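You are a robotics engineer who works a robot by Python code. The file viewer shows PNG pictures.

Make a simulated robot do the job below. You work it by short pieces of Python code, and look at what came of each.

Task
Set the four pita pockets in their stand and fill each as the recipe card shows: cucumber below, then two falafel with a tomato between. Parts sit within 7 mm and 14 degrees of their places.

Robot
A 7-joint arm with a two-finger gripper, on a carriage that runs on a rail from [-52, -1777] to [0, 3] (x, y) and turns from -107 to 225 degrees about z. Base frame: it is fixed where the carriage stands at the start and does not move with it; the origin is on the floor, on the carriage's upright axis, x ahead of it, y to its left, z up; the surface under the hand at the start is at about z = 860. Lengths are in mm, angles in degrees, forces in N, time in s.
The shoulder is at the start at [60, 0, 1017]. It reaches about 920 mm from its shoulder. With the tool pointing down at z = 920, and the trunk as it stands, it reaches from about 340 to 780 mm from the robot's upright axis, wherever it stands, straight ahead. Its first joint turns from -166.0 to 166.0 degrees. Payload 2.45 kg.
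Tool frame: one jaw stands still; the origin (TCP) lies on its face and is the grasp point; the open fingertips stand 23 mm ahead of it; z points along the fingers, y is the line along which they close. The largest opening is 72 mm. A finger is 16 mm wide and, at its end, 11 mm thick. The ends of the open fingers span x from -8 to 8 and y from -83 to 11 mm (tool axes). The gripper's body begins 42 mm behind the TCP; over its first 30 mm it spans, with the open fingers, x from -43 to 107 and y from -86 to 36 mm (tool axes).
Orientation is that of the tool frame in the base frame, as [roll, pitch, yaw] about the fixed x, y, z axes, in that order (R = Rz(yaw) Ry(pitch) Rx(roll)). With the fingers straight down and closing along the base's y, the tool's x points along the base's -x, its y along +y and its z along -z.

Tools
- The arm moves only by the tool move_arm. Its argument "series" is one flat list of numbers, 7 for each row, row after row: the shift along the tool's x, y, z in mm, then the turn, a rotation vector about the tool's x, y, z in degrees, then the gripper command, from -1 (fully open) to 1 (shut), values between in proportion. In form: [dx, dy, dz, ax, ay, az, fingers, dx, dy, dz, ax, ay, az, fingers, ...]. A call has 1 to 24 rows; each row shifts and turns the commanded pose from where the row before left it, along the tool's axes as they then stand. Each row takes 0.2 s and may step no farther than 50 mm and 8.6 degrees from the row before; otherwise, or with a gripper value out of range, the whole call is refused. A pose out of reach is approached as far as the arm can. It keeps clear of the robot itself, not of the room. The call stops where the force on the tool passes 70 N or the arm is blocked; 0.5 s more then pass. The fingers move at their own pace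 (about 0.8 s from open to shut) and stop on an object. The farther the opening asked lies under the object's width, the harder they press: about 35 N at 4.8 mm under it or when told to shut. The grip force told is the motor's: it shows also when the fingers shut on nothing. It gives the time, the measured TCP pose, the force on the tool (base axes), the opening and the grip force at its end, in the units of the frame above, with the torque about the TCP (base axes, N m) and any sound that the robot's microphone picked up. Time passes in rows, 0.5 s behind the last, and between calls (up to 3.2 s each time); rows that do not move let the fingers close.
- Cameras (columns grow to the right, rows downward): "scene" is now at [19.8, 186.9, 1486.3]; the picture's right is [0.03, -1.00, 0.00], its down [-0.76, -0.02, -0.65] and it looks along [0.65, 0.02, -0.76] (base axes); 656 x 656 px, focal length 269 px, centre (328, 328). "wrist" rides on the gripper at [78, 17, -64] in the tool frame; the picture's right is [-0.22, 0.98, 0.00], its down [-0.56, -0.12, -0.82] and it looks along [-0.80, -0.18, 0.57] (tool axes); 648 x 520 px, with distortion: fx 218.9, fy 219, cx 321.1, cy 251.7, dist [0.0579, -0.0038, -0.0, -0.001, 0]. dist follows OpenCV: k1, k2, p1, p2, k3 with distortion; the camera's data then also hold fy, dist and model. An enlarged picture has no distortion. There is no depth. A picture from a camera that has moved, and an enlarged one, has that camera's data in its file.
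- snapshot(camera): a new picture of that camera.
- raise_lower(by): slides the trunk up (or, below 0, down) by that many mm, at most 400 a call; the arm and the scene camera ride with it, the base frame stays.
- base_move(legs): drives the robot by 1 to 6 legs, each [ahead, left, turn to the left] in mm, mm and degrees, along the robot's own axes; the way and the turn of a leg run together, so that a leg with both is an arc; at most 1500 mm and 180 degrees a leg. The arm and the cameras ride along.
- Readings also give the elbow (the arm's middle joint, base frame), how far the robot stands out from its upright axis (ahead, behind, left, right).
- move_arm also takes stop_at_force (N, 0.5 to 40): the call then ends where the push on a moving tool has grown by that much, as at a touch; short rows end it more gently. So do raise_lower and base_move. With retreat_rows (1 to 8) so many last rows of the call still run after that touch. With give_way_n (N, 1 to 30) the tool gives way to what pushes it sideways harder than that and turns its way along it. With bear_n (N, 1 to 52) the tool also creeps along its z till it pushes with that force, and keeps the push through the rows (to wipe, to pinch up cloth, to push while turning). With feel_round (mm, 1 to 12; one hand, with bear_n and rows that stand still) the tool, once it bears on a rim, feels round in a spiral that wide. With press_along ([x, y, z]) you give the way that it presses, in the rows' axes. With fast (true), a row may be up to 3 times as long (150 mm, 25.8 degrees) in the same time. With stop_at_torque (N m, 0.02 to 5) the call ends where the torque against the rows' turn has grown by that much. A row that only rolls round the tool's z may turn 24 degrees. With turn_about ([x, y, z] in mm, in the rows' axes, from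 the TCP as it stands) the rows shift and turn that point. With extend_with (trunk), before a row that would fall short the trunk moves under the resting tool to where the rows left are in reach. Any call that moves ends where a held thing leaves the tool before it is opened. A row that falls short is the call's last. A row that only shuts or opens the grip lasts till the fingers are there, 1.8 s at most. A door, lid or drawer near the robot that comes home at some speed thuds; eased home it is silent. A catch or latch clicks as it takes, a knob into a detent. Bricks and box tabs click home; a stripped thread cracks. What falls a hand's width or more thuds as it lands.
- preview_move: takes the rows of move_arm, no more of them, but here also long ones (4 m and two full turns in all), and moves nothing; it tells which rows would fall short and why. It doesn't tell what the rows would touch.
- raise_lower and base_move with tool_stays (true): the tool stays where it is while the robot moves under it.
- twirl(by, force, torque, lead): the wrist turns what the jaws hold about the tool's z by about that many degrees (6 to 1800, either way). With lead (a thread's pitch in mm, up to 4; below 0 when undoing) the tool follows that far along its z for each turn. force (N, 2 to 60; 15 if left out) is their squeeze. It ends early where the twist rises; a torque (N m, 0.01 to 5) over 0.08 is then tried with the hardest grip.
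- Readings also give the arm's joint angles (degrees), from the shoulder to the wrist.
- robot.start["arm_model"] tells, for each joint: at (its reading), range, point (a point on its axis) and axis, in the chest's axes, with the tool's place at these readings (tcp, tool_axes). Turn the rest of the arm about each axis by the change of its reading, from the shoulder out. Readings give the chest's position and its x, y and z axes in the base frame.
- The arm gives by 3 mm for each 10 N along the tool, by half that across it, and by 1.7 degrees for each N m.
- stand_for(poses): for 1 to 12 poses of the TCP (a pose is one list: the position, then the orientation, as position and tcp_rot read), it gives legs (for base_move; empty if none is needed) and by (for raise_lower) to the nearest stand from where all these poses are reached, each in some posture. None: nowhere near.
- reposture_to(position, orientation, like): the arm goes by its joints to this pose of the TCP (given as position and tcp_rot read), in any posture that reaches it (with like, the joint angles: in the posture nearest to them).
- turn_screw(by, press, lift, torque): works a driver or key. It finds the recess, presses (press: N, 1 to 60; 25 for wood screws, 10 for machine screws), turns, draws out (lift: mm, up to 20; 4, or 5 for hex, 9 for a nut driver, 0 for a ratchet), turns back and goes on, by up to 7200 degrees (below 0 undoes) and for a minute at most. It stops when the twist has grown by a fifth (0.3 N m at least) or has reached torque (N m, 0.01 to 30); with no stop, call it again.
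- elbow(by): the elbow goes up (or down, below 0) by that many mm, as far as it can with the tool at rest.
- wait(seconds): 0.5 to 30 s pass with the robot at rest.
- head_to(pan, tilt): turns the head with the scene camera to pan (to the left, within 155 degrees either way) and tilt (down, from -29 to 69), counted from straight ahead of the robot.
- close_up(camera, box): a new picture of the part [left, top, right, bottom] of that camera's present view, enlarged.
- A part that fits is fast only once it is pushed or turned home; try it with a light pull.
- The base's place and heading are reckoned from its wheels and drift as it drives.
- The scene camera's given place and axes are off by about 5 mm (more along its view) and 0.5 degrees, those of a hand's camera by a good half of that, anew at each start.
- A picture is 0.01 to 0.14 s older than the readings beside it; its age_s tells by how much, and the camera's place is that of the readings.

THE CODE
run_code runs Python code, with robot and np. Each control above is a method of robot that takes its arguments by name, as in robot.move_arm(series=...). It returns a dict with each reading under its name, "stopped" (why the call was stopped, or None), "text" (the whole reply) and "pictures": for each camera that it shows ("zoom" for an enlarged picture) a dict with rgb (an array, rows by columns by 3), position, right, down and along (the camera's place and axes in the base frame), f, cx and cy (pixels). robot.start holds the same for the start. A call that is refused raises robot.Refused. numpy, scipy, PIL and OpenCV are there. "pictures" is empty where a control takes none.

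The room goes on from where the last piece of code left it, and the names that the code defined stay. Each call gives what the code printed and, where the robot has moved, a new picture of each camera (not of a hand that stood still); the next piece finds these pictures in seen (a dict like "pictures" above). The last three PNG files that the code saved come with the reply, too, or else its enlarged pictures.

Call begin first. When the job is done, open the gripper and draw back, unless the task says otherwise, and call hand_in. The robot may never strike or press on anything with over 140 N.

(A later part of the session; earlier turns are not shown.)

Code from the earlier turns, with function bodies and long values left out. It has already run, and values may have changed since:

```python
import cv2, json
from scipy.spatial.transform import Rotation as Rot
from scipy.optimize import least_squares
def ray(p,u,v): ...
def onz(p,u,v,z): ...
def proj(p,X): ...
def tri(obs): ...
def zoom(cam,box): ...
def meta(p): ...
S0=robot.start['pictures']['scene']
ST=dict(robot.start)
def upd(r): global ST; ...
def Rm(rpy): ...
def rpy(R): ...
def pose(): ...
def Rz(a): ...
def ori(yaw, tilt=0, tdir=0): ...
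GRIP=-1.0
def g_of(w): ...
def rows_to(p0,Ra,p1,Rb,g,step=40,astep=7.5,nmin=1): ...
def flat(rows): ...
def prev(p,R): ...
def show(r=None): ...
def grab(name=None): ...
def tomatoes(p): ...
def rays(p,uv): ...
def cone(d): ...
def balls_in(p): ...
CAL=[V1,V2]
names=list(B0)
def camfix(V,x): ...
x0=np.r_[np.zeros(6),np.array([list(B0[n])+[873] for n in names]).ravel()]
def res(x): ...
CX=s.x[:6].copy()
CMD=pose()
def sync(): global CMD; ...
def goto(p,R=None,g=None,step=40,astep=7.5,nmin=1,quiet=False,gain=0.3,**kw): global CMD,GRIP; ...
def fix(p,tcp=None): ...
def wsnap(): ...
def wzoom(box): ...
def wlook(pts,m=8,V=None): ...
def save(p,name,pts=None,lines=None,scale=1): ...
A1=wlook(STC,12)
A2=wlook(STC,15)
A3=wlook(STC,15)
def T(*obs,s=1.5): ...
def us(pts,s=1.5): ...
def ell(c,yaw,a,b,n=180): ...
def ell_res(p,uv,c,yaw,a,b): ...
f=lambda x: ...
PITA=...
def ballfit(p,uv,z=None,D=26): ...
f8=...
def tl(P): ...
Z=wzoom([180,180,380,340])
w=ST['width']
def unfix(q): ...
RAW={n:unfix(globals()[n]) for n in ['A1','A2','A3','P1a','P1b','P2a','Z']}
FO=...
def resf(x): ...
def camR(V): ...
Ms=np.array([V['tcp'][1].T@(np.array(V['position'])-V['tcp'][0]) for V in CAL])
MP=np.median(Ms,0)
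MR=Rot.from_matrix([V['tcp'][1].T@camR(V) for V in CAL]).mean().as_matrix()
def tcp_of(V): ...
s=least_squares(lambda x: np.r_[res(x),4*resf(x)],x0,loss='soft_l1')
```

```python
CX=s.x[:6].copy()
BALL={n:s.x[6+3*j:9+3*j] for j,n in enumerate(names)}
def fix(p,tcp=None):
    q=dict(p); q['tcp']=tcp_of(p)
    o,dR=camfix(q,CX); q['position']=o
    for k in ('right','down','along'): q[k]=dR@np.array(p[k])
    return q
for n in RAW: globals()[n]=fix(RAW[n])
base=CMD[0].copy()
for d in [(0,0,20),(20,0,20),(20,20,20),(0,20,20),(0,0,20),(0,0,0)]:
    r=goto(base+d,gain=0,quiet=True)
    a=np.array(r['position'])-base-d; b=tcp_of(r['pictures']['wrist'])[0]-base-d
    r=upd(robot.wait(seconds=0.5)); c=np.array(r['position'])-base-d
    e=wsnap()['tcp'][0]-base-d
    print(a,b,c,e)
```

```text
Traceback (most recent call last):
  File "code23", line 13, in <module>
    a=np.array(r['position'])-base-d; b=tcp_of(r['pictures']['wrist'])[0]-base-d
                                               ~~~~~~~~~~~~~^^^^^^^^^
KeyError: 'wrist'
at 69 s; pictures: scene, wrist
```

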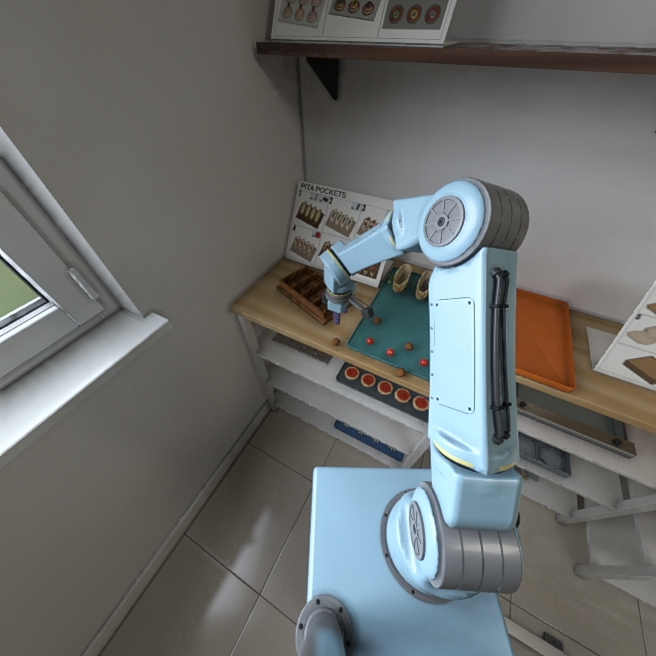

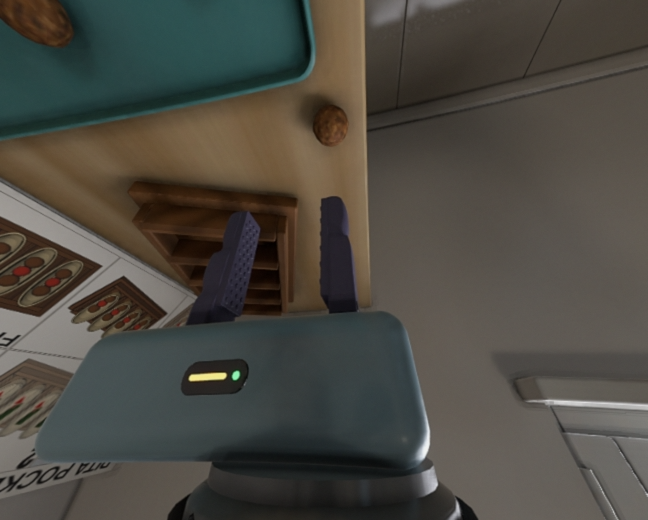

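```python
for d in [(20,0,20),(20,20,20),(0,20,20),(0,0,20),(0,0,0),(0,0,20),(0,0,0)]:
    r=goto(base+d,gain=0,quiet=True)
    a=np.array(r['position'])-base-d; b=wsnap()['tcp'][0]-base-d
    r=upd(robot.wait(seconds=0.5)); c=np.array(r['position'])-base-d
    e=wsnap()['tcp'][0]-base-d
    print(a,b,c,e)
```

```text
[-0.47 -0.65  0.52] [-0.42 -0.11  1.2 ] [-0.17 -0.75  0.42] [-0.16 -0.2   1.12]
at [452.3 399.7 983.6] err [ 1.73 -0.75  3.12] aerr [ 0.13  0.13 -0.07] F [-0.3, 1.3, 0.2] w 40.1 gf 0.0 stop None J [  0  43  29  95 -41  57 -41]
[ 1.73 -0.75  3.12] [ 1.56 -1.06  0.16] [ 1.73 -0.45  2.92] [ 1.55 -0.74 -0.03]
[-0.87  0.05  0.62] [ 0.3   0.34 -0.07] [-0.97  0.35  0.82] [0.26 0.65 0.14]
[ 0.73 -0.45  0.32] [ 0.68 -1.03  0.49] [ 0.63 -0.55  0.52] [ 0.56 -1.16  0.76]
[ 0.83 -0.95  1.02] [ 1.89 -1.99 -0.06] [ 1.03 -1.05  1.12] [ 2.04 -2.01 -0.07]
[-0.07 -1.65  1.82] [ 1.42 -1.58  1.34] [-0.37 -1.55  1.92] [ 1.07 -1.44  1.47]
[-0.77 -0.25 -0.68] [ 1.33 -1.95  0.47] [-1.27  0.05 -0.78] [ 0.95 -1.56  0.26]
at 77 s; pictures: scene, wrist
```

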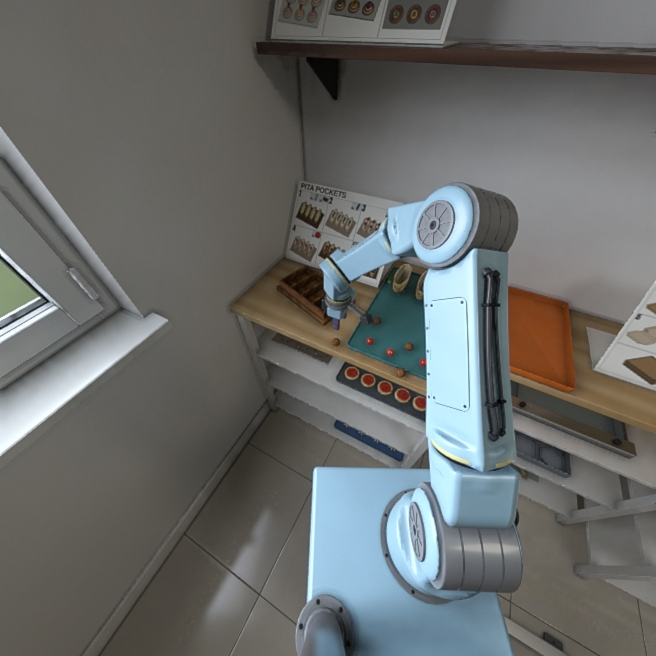

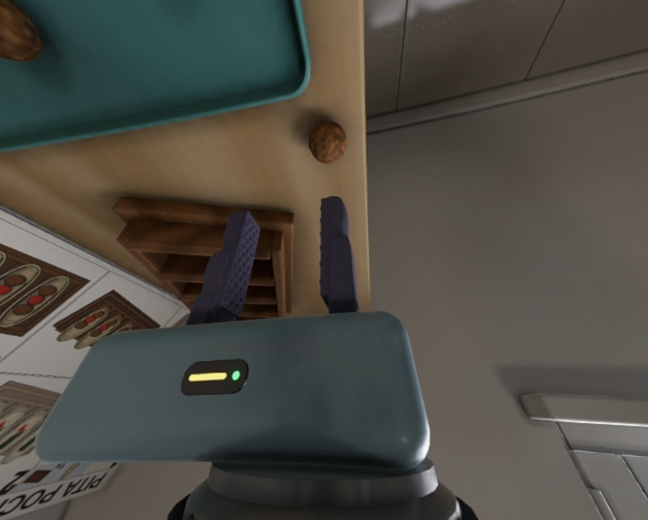

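```python
def truepose(): return wsnap()['tcp']
def grip(w,n=2):
    global GRIP
    GRIP=g_of(w)
    r=upd(robot.move_arm(series=flat([[0,0,0,0,0,0,GRIP]]*n)))
    print('grip ask',w,'->',r['width'],'gf',r['grasp_force'],'F',r['wrist_force'],r['stopped'])
    return r
def settle(p,R=None,tol=0.8,n=2):
    # correct the commanded pose with the camera-derived tool pose
    global CMD
    for i in range(n):
        q,Rq=truepose(); e=np.array(p)-q
        if np.linalg.norm(e)<tol: break
        CMD=(q,CMD[1]); goto(p,R,gain=0,quiet=True)
    return e
f8=ballfit(fix(RAW['Z']) if False else wzoom([300,110,360,175]),[(0,0),(1,1),(2,0)],874) if False else f8
Z=wlook([f8],32)
a=cv2.GaussianBlur(Z['rgb'].astype(np.float32),(0,0),1.5)
def circle3(c,r,p,n=90):
    o=np.array(p['position']);v=np.array(c)-o;L=np.linalg.norm(v);v/=L
    e1=np.cross(v,[0.3,0.5,0.8]);e1/=np.linalg.norm(e1);e2=np.cross(v,e1);t=np.linspace(0,2*np.pi,n)
    return np.array(c)-v*r*r/L+r*np.sqrt(1-r*r/L/L)*(np.outer(np.cos(t),e1)+np.outer(np.sin(t),e2))
save(Z,'z.png',lines=[circle3(f8,13,Z)])
```

```text
at 77 s; pictures: z.png
```

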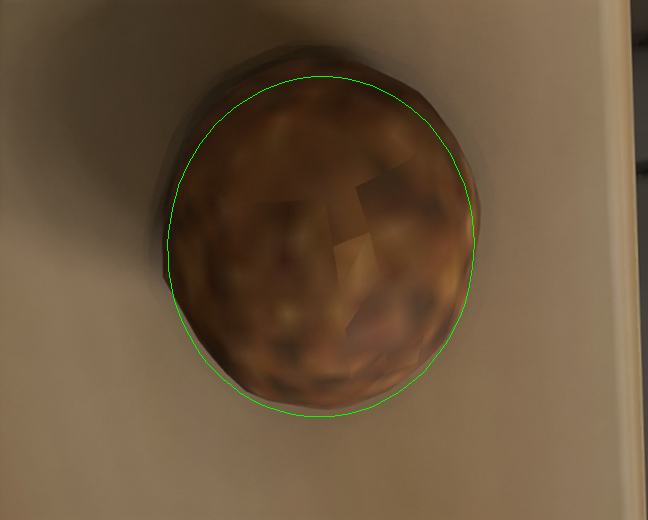

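```python
f8=np.array([427.6,378.8,874.])
R=ori(90)
tg=f8-R@np.array([0,-15,15])
goto(tg+[0,0,25],R,g=g_of(36)); print(settle(tg+[0,0,25],R))
goto(tg,R,step=10,gain=0,stop_at_force=6)
for w in (28,25,23.5): grip(w)
Z=wzoom([220,160,380,300]); save(Z,'z.png')
```

```text
at [412.5 378.3 914.7] err [-0.1 -0.5  0.7] aerr [ 0.2  0.1 -0.1] F [0.3, -0.4, 0.6] w 36.0 gf 0.0 stop None J [ -2  45  25 106 -41  41 -30]
[-1.44 -0.12  0.75]
at [411.3 379.1 889.2] err [-1.3  0.3  0.2] aerr [ 0.2  0.1 -0.1] F [0.5, 0.2, -0.7] w 36.0 gf 0.1 stop None J [ -3  47  23 106 -42  38 -27]
grip ask 28 -> 27.9 gf 0.2 F [-0.1, -0.1, -1.0] None
grip ask 25 -> 24.7 gf 0.1 F [0.0, -0.6, -0.8] None
grip ask 23.5 -> 23.6 gf 4.1 F [-0.1, -0.9, 0.3] None
at 82 s; pictures: scene, wrist, z.png
```

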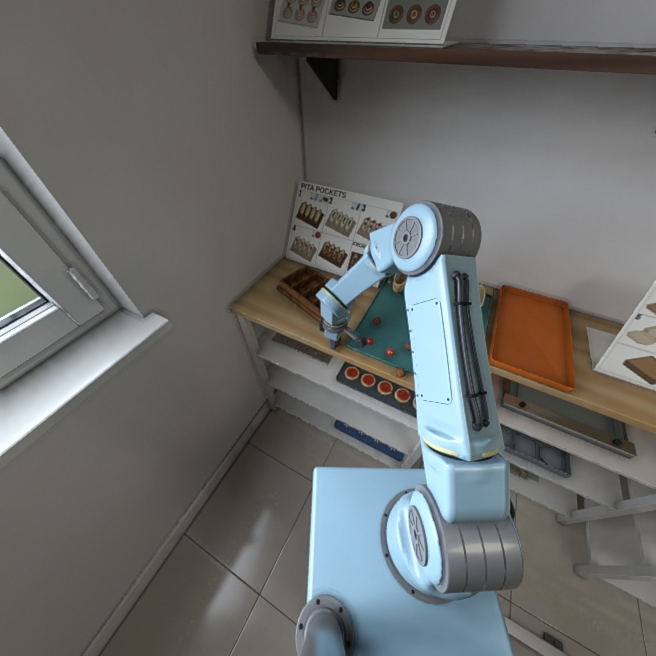

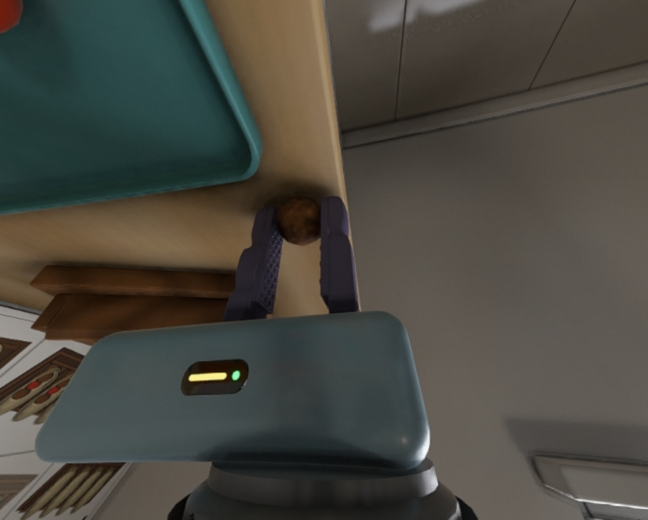

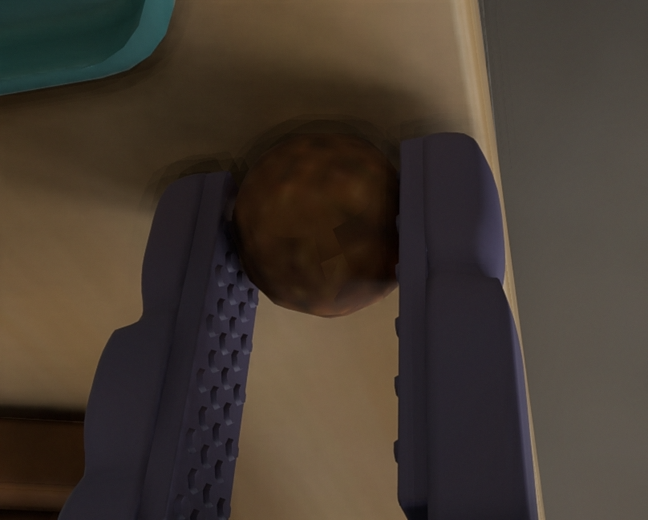

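```python
grip(22.5)
goto(tg+[0,0,60],R,step=20)
dst=np.array([575,225,876.0])
t2=dst-R@np.array([0,-12.5,15])
goto(t2+[0,0,55],R)
goto(t2+[0,0,8],R,step=20); settle(t2+[0,0,8],R)
Z=wzoom([220,160,380,300]); save(Z,'z.png')
r=goto(t2+[0,0,-3],R,step=2,gain=0,stop_at_force=2)
print(truepose()[0])
```

```text
grip ask 22.5 -> 23.5 gf 9.3 F [0.1, 0.5, 0.2] None
at [410.7 380.  948.8] err [-1.9  1.2 -0.2] aerr [ 0.2  0.1 -0.1] F [-0.5, 0.4, -0.7] w 23.5 gf 9.1 stop None J [  0  42  28 106 -41  46 -32]
at [560.  225.  945.1] err [-2.5  0.  -0.9] aerr [0.2 0.1 0. ] F [0.3, -0.8, -0.1] w 23.5 gf 8.8 stop None J [ 22  46  27  97 -41  52 -60]
at [561.  226.  898.6] err [-1.5  1.  -0.4] aerr [ 0.2  0.1 -0.1] F [0.3, -0.6, -0.2] w 23.5 gf 9.0 stop None J [ 20  51  26  97 -43  46 -56]
at [560.5 227.1 893.7] err [-2.   2.1  5.7] aerr [-0.3 -0.2 -0.1] F [0.9, 0.3, 0.4] w 23.5 gf 9.2 stop stopped in row 6: the force on the tool changed by as much as was asked; the commanded pose now lies on the row's line, as far along as the tool got J [ 20  51  25  97 -44  46 -54]
[562.24 225.29 893.04]
at 88 s; pictures: scene, wrist, z.png
```

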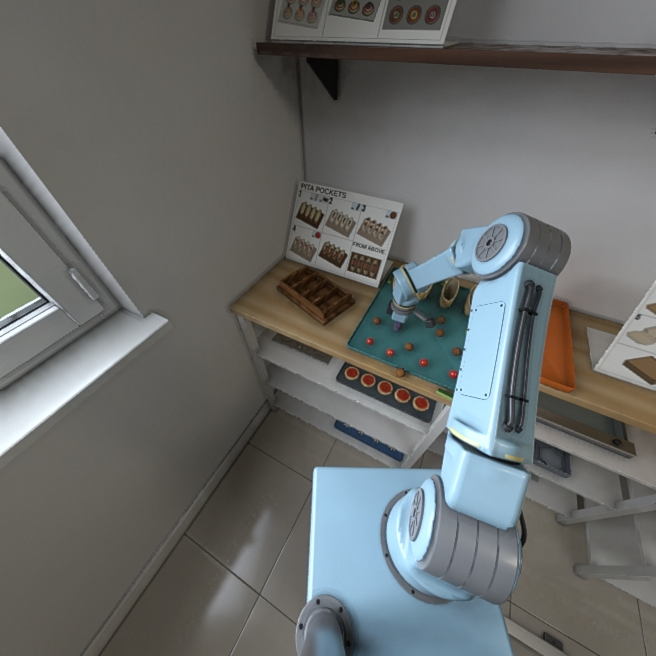

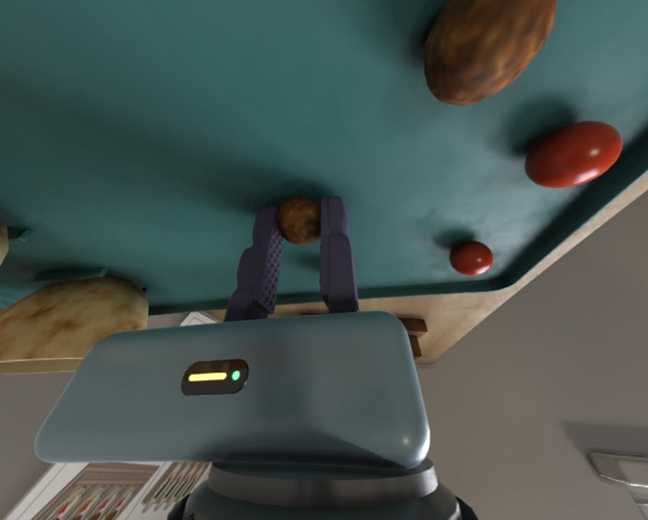

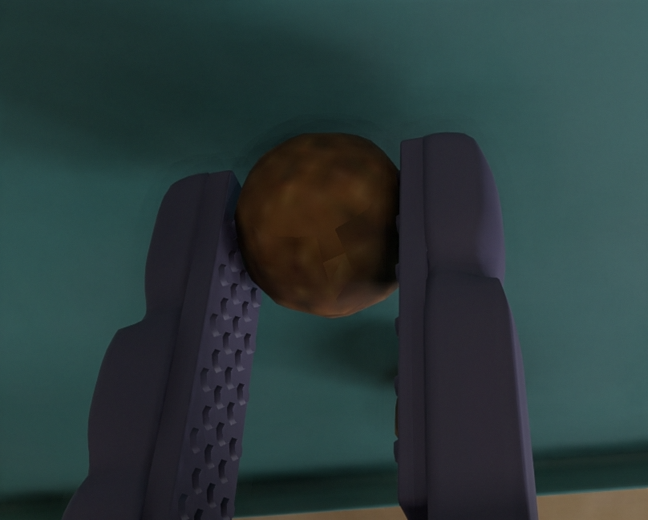

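```python
grip(32)
p,_=CMD
goto(p+R@np.array([0,2,0]),R,quiet=True)
goto(p+[0,0,70],R,step=20)
V=wsnap()
for d,am,q,uv in balls_in(V):
    o=np.array(V['position']);t=(876-o[2])/d[2];print(uv,o+t*d,2*t*np.sin(am),q)
def Tt(*obs,s=1.5): return T(*obs,s=s)
F={}
F['D0f']=T((A1,335,181),(A2,703,264))
F['D1f']=T((A1,478,297),(A2,541,272),(A3,640,684))
F['D2f']=T((A1,601,396),(A2,420,277),(A3,429,631))
F['D3f']=T((A1,708,481),(A2,321,280),(A3,272,590))
F['D4f']=T((A1,803,555),(A2,246,284))
F['D1r']=T((A1,248,524),(A3,925,135))
F['D3r']=T((A1,466,652),(A3,298,201))
F['D4r']=T((A1,553,704),(A3,130,218))
for k,v in F.items(): print(k,v)
goto([540,400,1000],ori(20),g=g_of(30))
goto([573,490,975],ori(-20))
```

```text
grip ask 32 -> 31.6 gf 0.0 F [-0.4, -0.7, 0.4] None
at [562.7 226.9 963.5] err [ 2.2 -0.2 -0.2] aerr [ 0.2  0.1 -0.1] F [0.2, -0.2, 0.4] w 31.6 gf 0.1 stop None J [ 22  45  28  96 -41  54 -61]
[439.88 186.86] [474.31 286.4  876.  ] 23.61358714034728 0.01953211909203696
[307.09 146.63] [573.32 227.27 876.  ] 26.114162367036023 0.015985665231859392
[495.33  81.19] [461.4  216.76 876.  ] 23.70156303950917 0.016917076845225497
D0f (array([501.1 , 457.56, 904.84]), array([0.5, 0.5]))
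D1f (array([520.2 , 511.1 , 907.65]), array([0.8, 0.9, 0.3]))
D2f (array([539.38, 564.26, 908.46]), array([0.3, 0.1, 0.3]))
D3f (array([558.97, 617.98, 908.76]), array([0.2, 0.5, 0.4]))
D4f (array([576.96, 670.76, 909.61]), array([0.9, 0.9]))
D1r (array([632.98, 470.3 , 909.4 ]), array([0.5, 0.5]))
D3r (array([670.71, 577.43, 912.12]), array([0.1, 0.1]))
D4r (array([689.24, 628.78, 913.2 ]), array([0.1, 0.1]))
at [ 539.4  400.3 1000.8] err [-0.6  0.3  0.8] aerr [ 0.03 -0.09  0.2 ] F [-0.1, 0.8, -0.2] w 30.0 gf 0.2 stop None J [ -6  47  11  77 -28  67   6]
at [573.3 488.5 974.5] err [ 0.3 -1.5 -0.5] aerr [ 0.03 -0.22 -0.2 ] F [0.2, -0.7, 0.6] w 30.0 gf 0.1 stop None J [-17  62   0  48 -24  83  39]
at 95 s; pictures: scene, wrist
```

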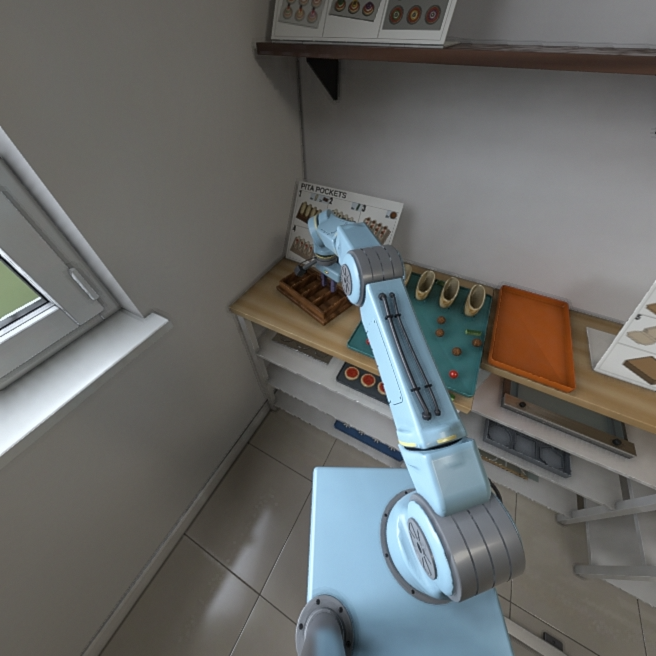

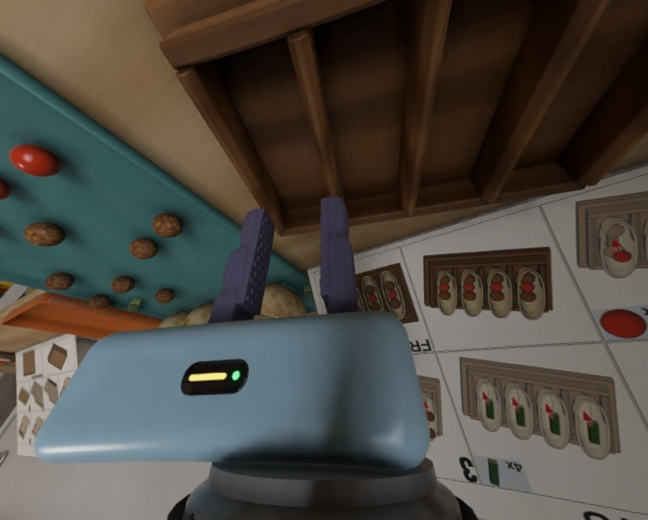

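```python
STAND0=np.array([595.6,543.8,-20.0])
def sf(S,x,y,z): 
    v=Rz(S[2])@np.array([x,y,0]); return np.array([S[0]+v[0],S[1]+v[1],z])
PITCH=56.8
def stand_lines(S,z=909):
    return [[sf(S,-59.5,k*PITCH,z),sf(S,0,k*PITCH,z),sf(S,59.5,k*PITCH,z)] for k in range(-2,3)]
B1=wzoom([130,0,480,260]); save(B1,'b1.png',lines=stand_lines(STAND0),scale=1.5)
C1=wzoom([410,235,570,335]); save(C1,'c1.png',scale=1.5)
C2=wzoom([450,340,630,500]); save(C2,'c2.png',scale=1.5)
```

```text
at 95 s; pictures: b1.png, c1.png, c2.png
```

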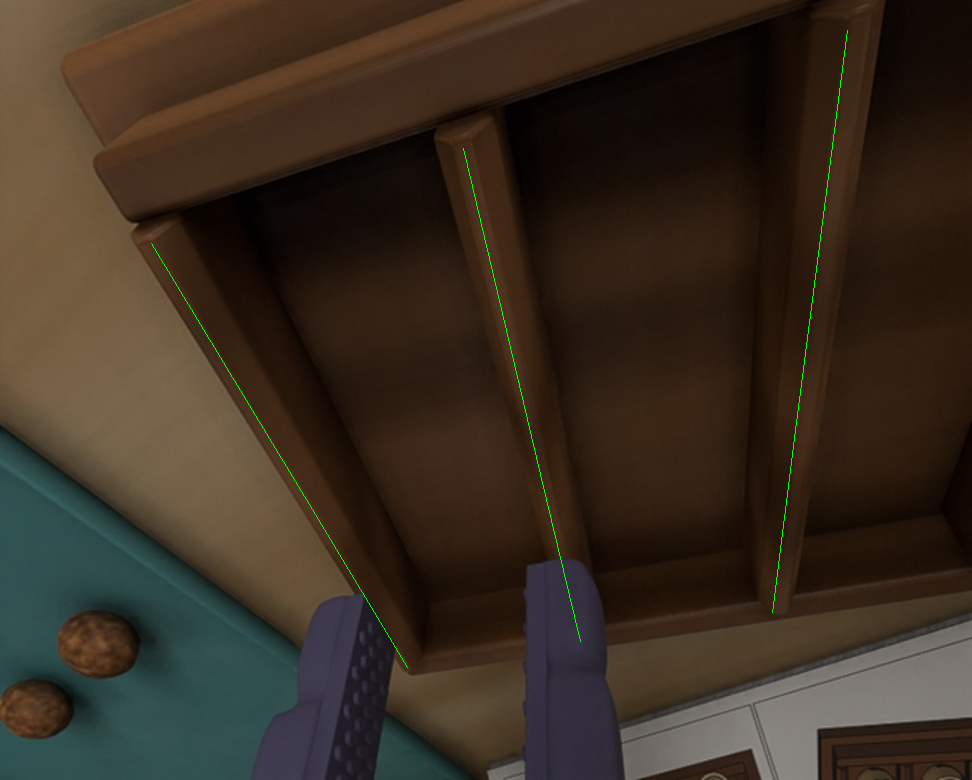

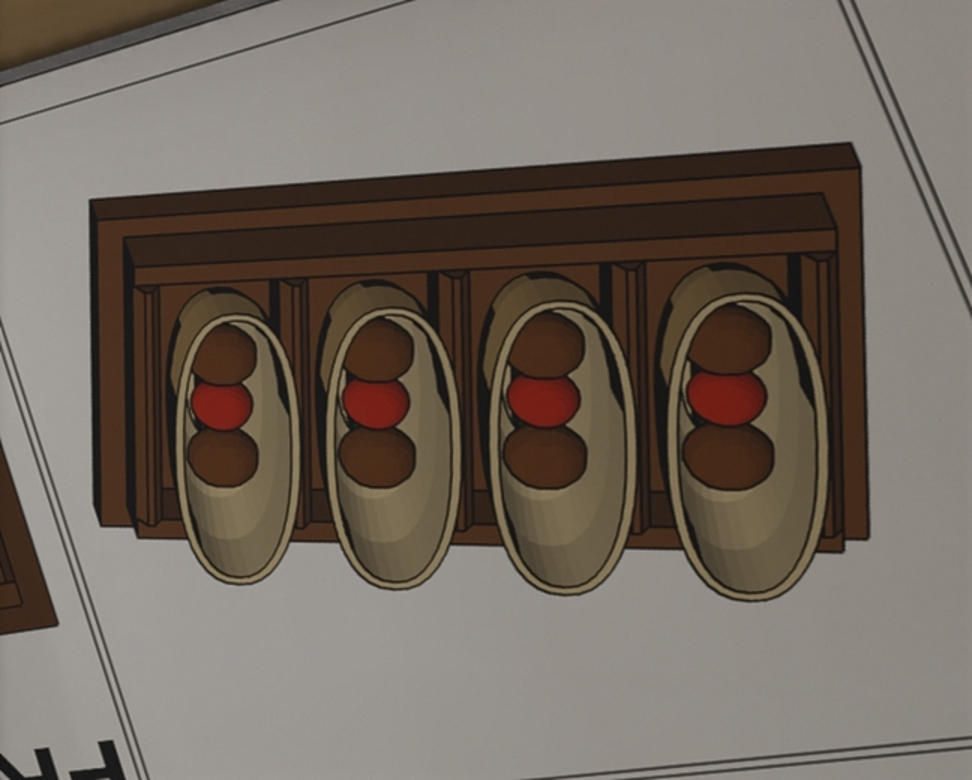

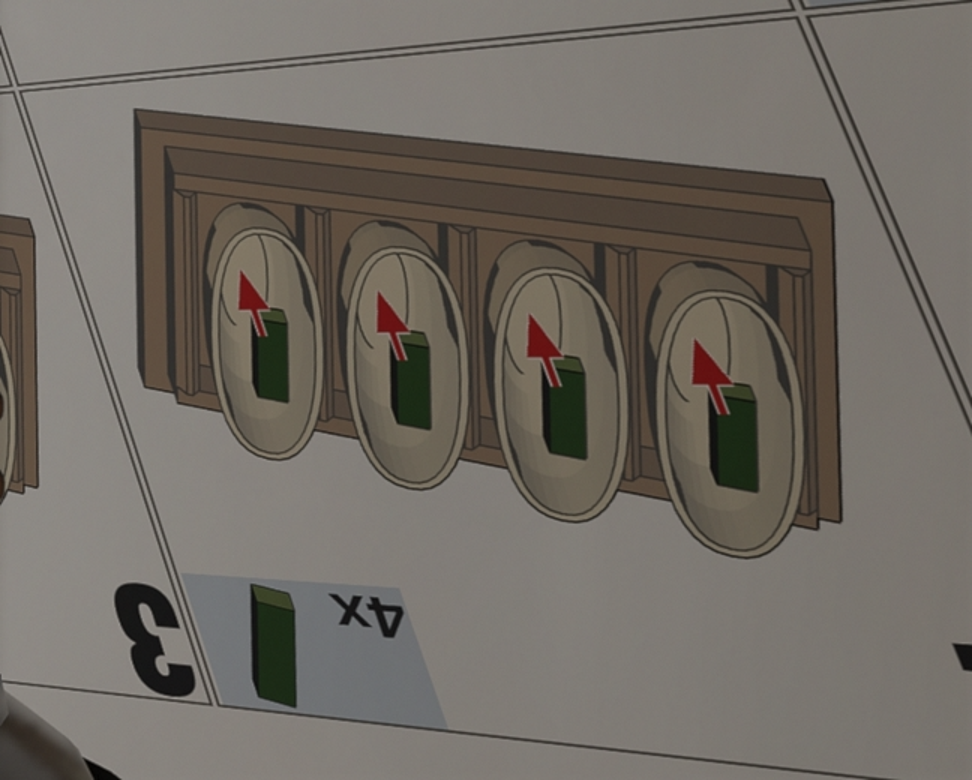

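```python
R=ori(-20)
g0=sf(STAND0,0,-PITCH+6.8,911)
goto(g0+[0,0,35],R,g=g_of(26)); settle(g0+[0,0,35],R)
goto(g0,R,step=10,gain=0,stop_at_force=5)
for w in (12,9,6): grip(w)
r=upd(robot.wait(seconds=0.5)); print(r['wrist_force'],r['moment'])
B2=wsnap()
```

```text
at [577.2 497.1 944.8] err [-1.3   0.28 -1.2 ] aerr [ 0.03 -0.22 -0.1 ] F [-0.3, 0.3, 0.2] w 26.4 gf 0.1 stop None J [-17  66   0  44 -24  82  39]
at [578.8 493.5 910.4] err [ 0.3  -3.32 -0.6 ] aerr [-0.25  0.2   0.4 ] F [1.0, 1.2, -0.5] w 26.4 gf 0.0 stop None J [-16  69   1  45 -23  78  40]
grip ask 12 -> 11.9 gf 0.0 F [0.2, 0.7, 0.3] None
grip ask 9 -> 9.9 gf 5.5 F [-0.5, -1.1, 0.9] None
grip ask 6 -> 9.8 gf 26.9 F [-0.9, 0.0, 0.3] None
[-0.7, -1.9, 0.0] [0.02, 0.01, 0.13]
at 101 s; pictures: scene, wrist
```

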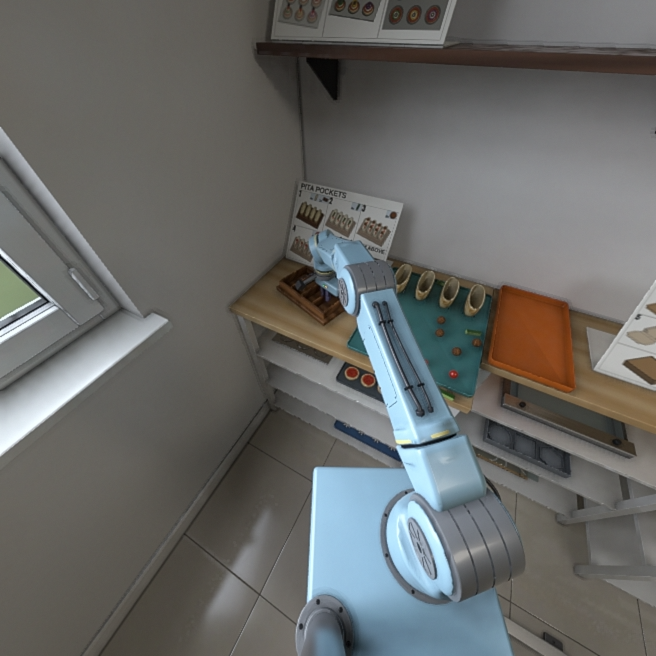

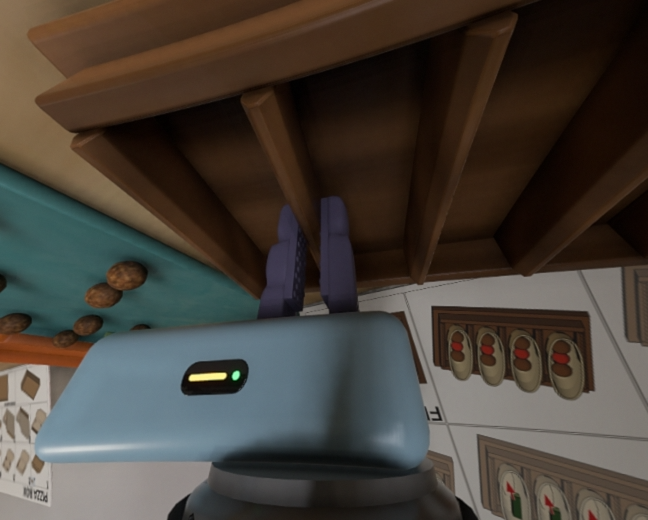

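```python
pa,Ra=truepose(); print(pa); sync(); CMD=(pa,Ra)
r=goto(pa+[-14,-5,0],Ra,step=2,gain=0,stop_at_force=8); print(r['moment'])
print(truepose()[0])
r=upd(robot.wait(seconds=0.5)); print(r['wrist_force'],r['moment'])
```

```text
[578.87 494.33 910.84]
at [565.6 489.3 910.9] err [ 0.73 -0.03  0.06] aerr [ 0.01 -0.18 -0.52] F [4.5, 2.0, 0.1] w 9.8 gf 27.1 stop None J [-16  66   3  52 -24  73  44]
[-0.12, -0.1, -0.16]
[566.97 489.28 911.27]
[4.0, 0.8, -0.4] [0.0, -0.02, -0.17]
at 104 s; pictures: scene, wrist
```

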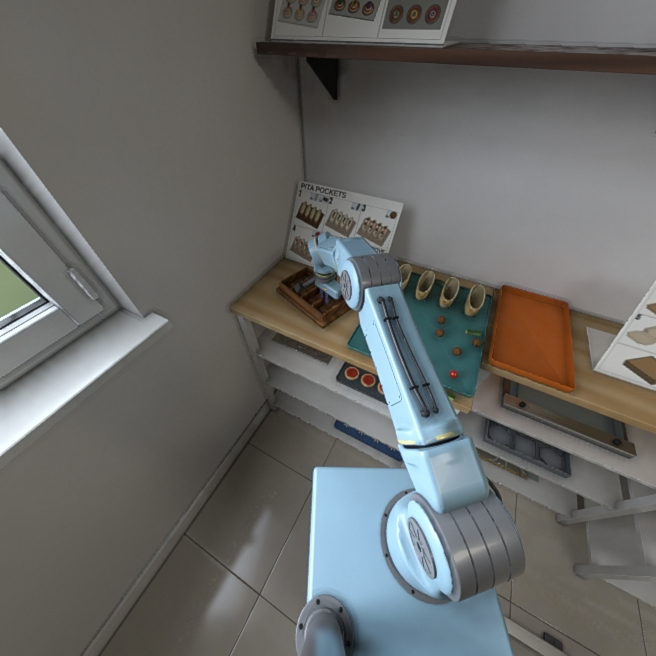

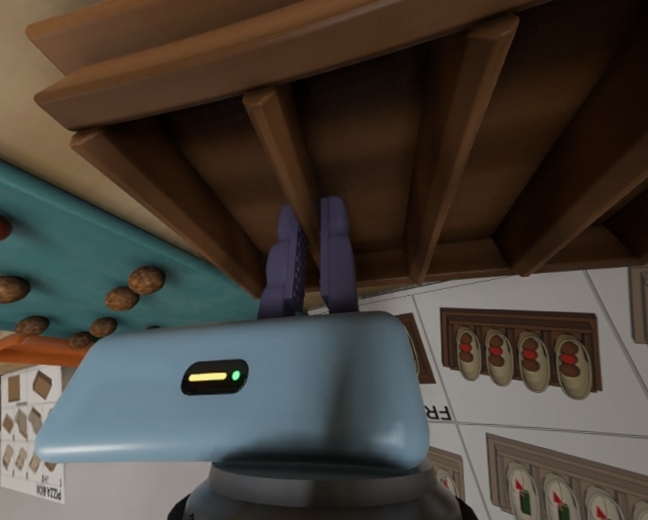

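```python
print('table edge',onz(S0,105,368,860),onz(S0,410,379,860))
SW=np.array([492,508,0.])
grip(4)
tgt=sf(SW,0,-PITCH+5,911)
r=goto(tgt,ori(0.5),step=5,astep=1.2,gain=0,stop_at_force=12); print(r['moment'])
print(truepose()[0])
```

```text
table edge [395.83 804.06 860.  ] [385.57 -18.83 860.  ]
grip ask 4 -> 9.8 gf 26.8 F [4.1, 0.7, -0.4] None
at [493.9 455.7 912.2] err [ 1.9 -0.5  1.2] aerr [ 0.1 -0.1 -1.3] F [3.8, 0.5, 0.4] w 10.5 gf 28.7 stop None J [-15  54   8  79 -23  55  36]
[0.07, 0.12, -0.43]
[493.79 455.65 911.04]
at 108 s; pictures: scene, wrist
```

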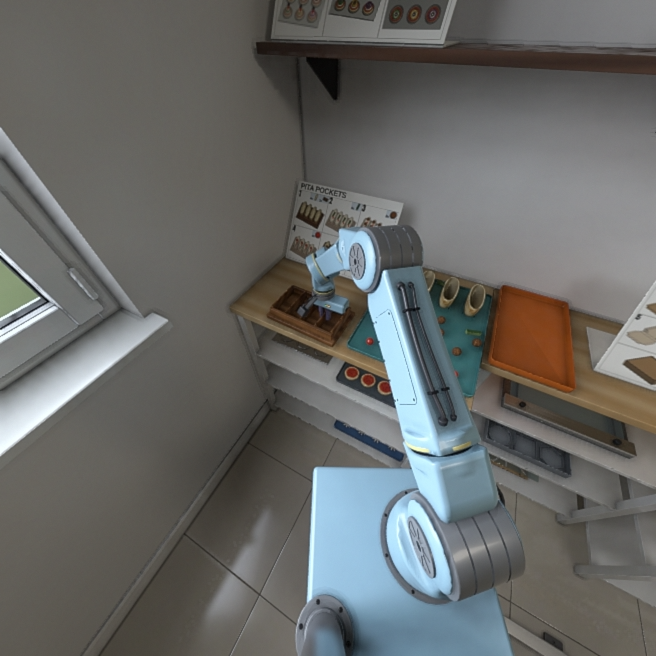

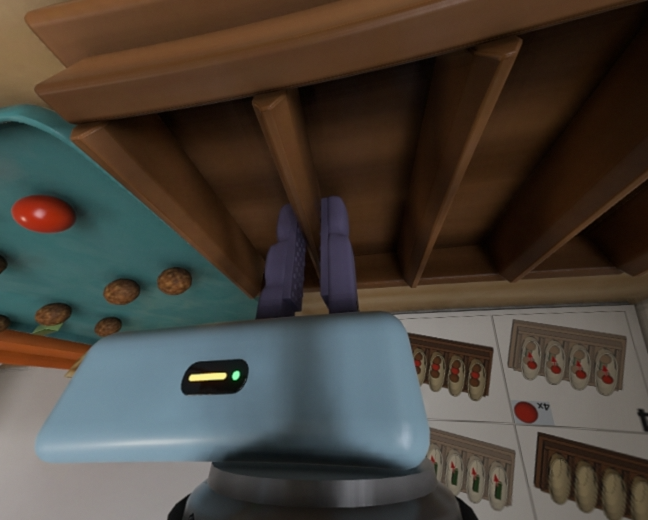

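```python
r=goto(tgt,ori(4.5),step=5,astep=1.0,gain=0,stop_at_force=12); print(r['moment'])
r=goto(tgt+[1,0,0],ori(1),step=5,astep=1.0,gain=0,stop_at_force=12); print(r['moment'])
grip(26)
goto(tgt+[1,3,0],ori(1),quiet=True)
goto(tgt+[1,3,75],ori(0),step=20)
B3=wsnap(); save(B3,'b3.png',lines=stand_lines(SW),scale=1.5)
goto([500,520,1020],ori(90,8,45))
goto([490,520,1010],ori(180,20,20))
B4=wsnap(); save(B4,'b4.png',lines=stand_lines(SW),scale=1.5)
```

```text
at [494.  455.7 912.3] err [ 2.  -0.5  1.3] aerr [ 0.   0.  -1.3] F [2.4, -0.8, 0.2] w 10.5 gf 29.8 stop None J [-14  54   9  79 -24  56  33]
[0.33, -0.03, -0.57]
at [493.4 455.1 910.9] err [ 0.4 -1.1 -0.1] aerr [ 0.  -0.1 -0.4] F [1.2, 0.3, -3.1] w 9.4 gf 26.7 stop None J [-15  54   8  79 -24  56  35]
[-0.04, -0.11, -0.23]
grip ask 26 -> 25.4 gf 0.2 F [-0.1, 2.3, 1.2] None
at [492.1 461.  986.6] err [-0.9  1.8  0.6] aerr [-0.  -0.1 -0.1] F [-0.5, 0.3, -0.6] w 25.4 gf 0.1 stop None J [-16  48   8  76 -25  66  32]
at [ 501.3  519.2 1020. ] err [ 1.3 -0.8  0. ] aerr [0.05 0.17 0.24] F [-0.3, -0.9, 0.5] w 25.4 gf 0.1 stop None J [-10  52  27  67 -44  68 -46]
at [ 490.1  520.4 1009.6] err [ 0.1  0.4 -0.4] aerr [ 0.1   0.05 -0.19] F [0.2, -0.4, 0.3] w 25.4 gf 0.1 stop None J [  -8   50   34   79  -65   57 -111]
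at 121 s; pictures: scene, wrist, b3.png, b4.png
```

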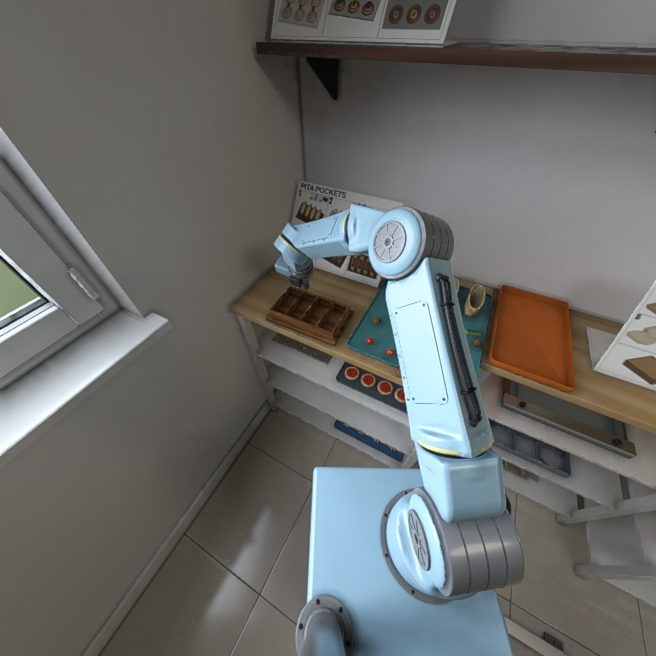

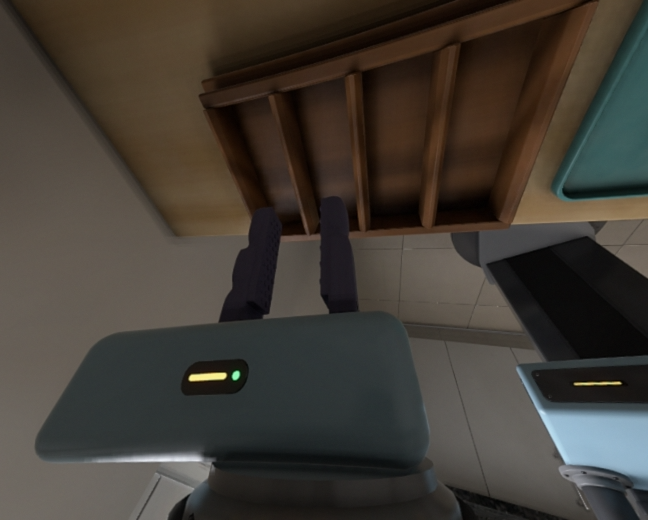

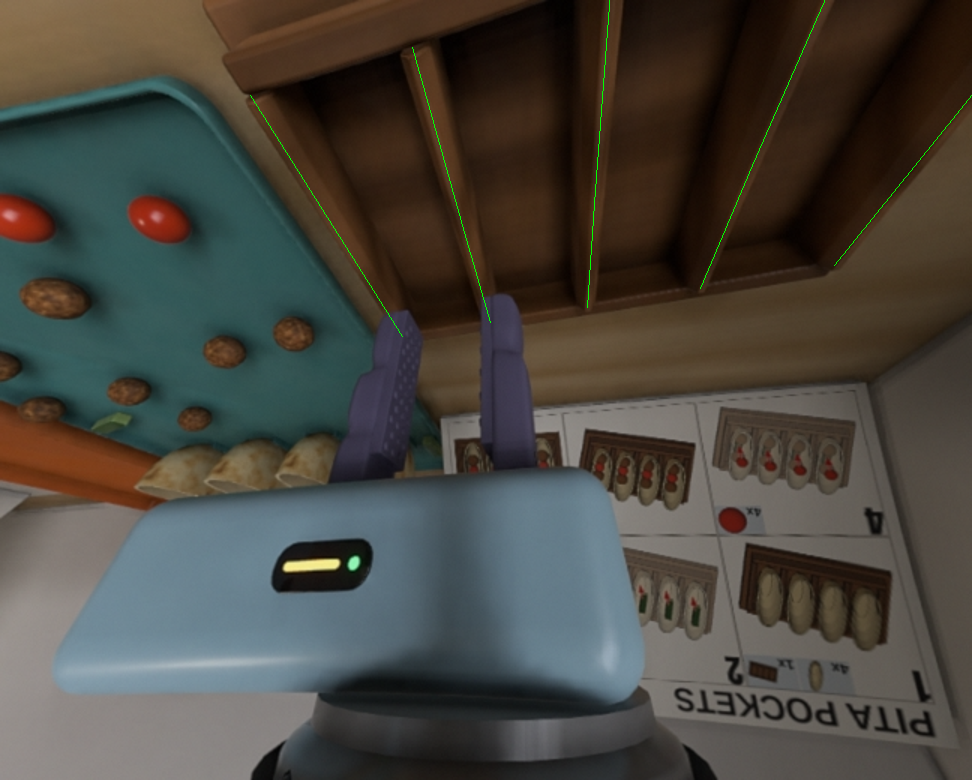

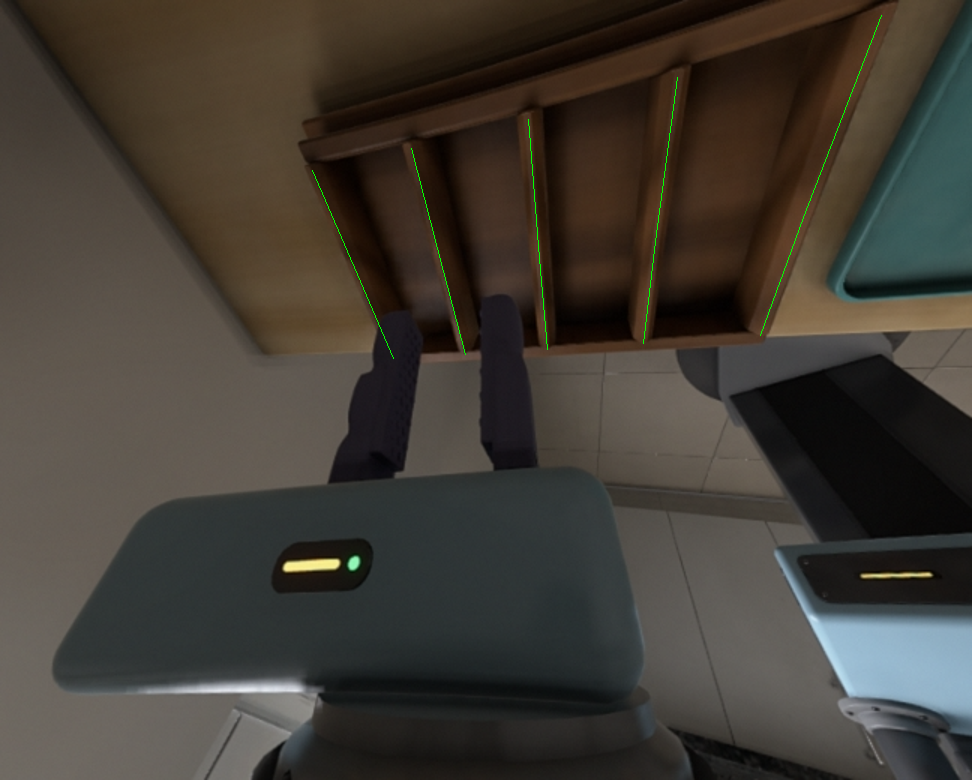

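```python
SW=np.array([494.5,508,-0.3])
B4z=wzoom([250,20,520,245]); save(B4z,'b4.png',lines=stand_lines(SW),scale=1.5)
print(T((B3,408,52),(B4,642,340)),T((B3,490,322),(B4,680,70)),T((B3,585,308),(B4,529,113)),T((B3,700,291),(B4,408,142)))
goto([500,520,1020],ori(90,8,45))
goto([470,480,1000],ori(0,-10,0))
B5=wlook([sf(SW,-62,-60,909),sf(SW,62,-60,909),sf(SW,-62,60,909),sf(SW,62,60,909)],10); save(B5,'b5.png',lines=stand_lines(SW),scale=1.5)
```

```text
(array([433.46, 450.25, 906.55]), array([1.3, 1.3])) (array([553.43, 450.27, 906.21]), array([0.3, 0.3])) (array([553.53, 507.28, 907.11]), array([0.5, 0.5])) (array([554.18, 565.82, 908.03]), array([0., 0.]))
at [ 499.7  519.4 1020. ] err [-0.3 -0.6  0. ] aerr [-0.25  0.07 -0.47] F [-0.5, -0.5, -0.1] w 25.4 gf 0.0 stop None J [-10  52  26  67 -44  69 -46]
at [470.9 479.8 999.2] err [ 0.9 -0.2 -0.8] aerr [ 0.   0.2 -0.2] F [0.1, 0.6, -0.2] w 25.4 gf 0.1 stop None J [-14  51  12  69 -24  80  26]
at 127 s; pictures: scene, wrist, b4.png, b5.png
```

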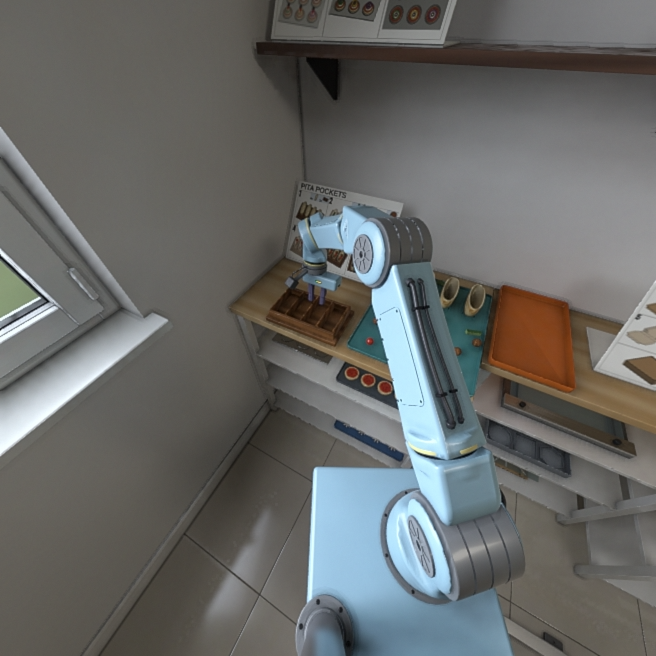

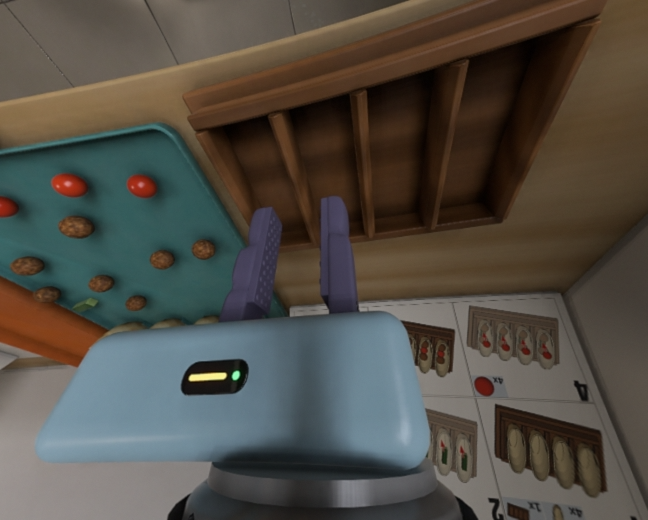

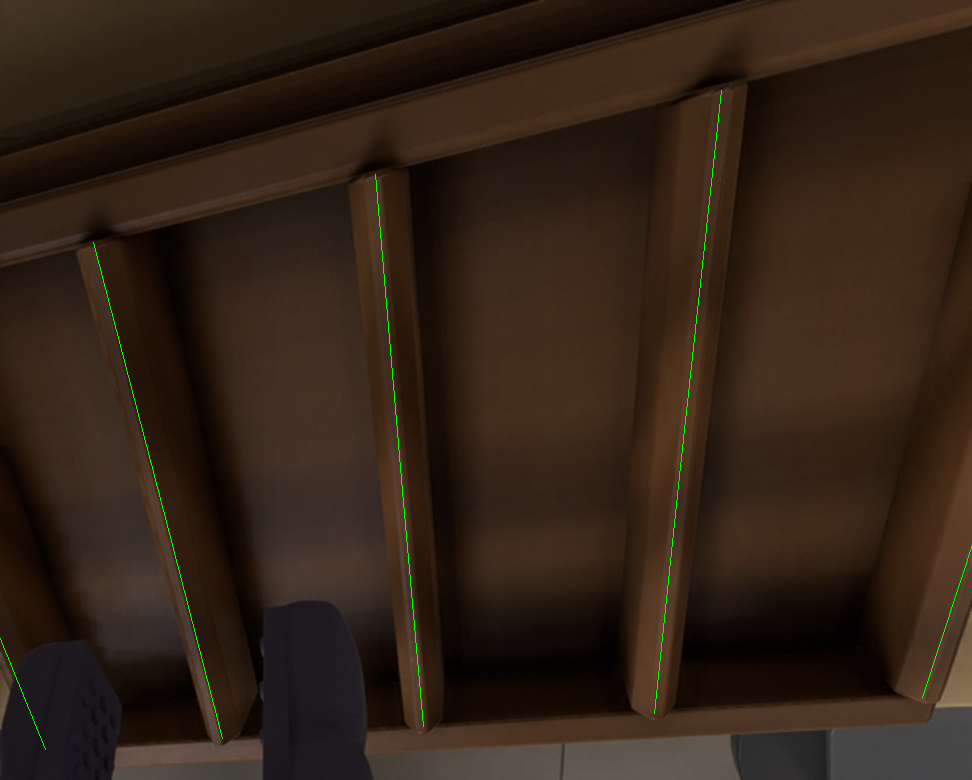

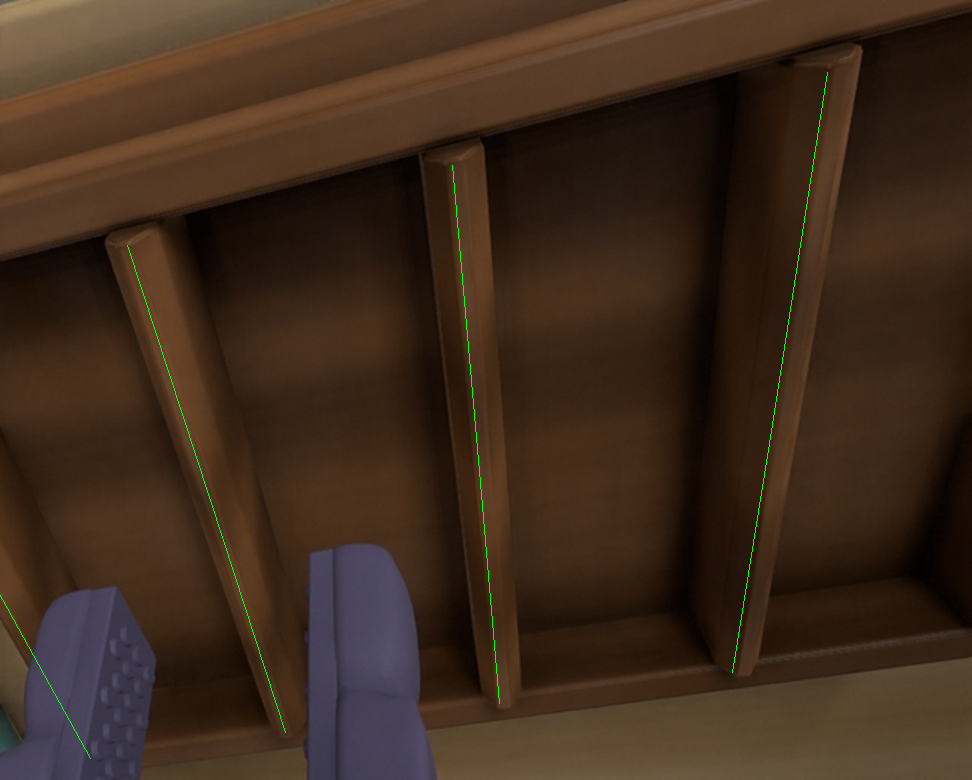

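```python
SW=np.array([494.0,508,-0.3]); PITCH=57
goto([560,280,1010],ori(0),g=g_of(72))
goto([655,215,935],ori(0,15,0))
E1=wlook([[706,165,932],[706,218,932],[840,165,932],[840,218,932],[740,170,862]],8); save(E1,'e1.png',scale=1.5,lines=[ell(PITA[1],-2,69,25.1)])
print(E1['position'])
```

```text
at [ 559.5  278.7 1008.2] err [-0.5 -1.3 -1.8] aerr [0.2 0.3 0.1] F [0.0, 0.0, 1.0] w 71.5 gf 0.1 stop None J [  4  40   8  89 -22  60  15]
at [654.1 218.2 934.2] err [-0.9  3.2 -0.8] aerr [ 0.1  -0.2   0.13] F [-1.1, 0.1, -0.4] w 71.5 gf 0.1 stop None J [  8  49   4  87 -24  36  22]
[555.2  236.85 976.33]
at 130 s; pictures: scene, wrist, e1.png
```

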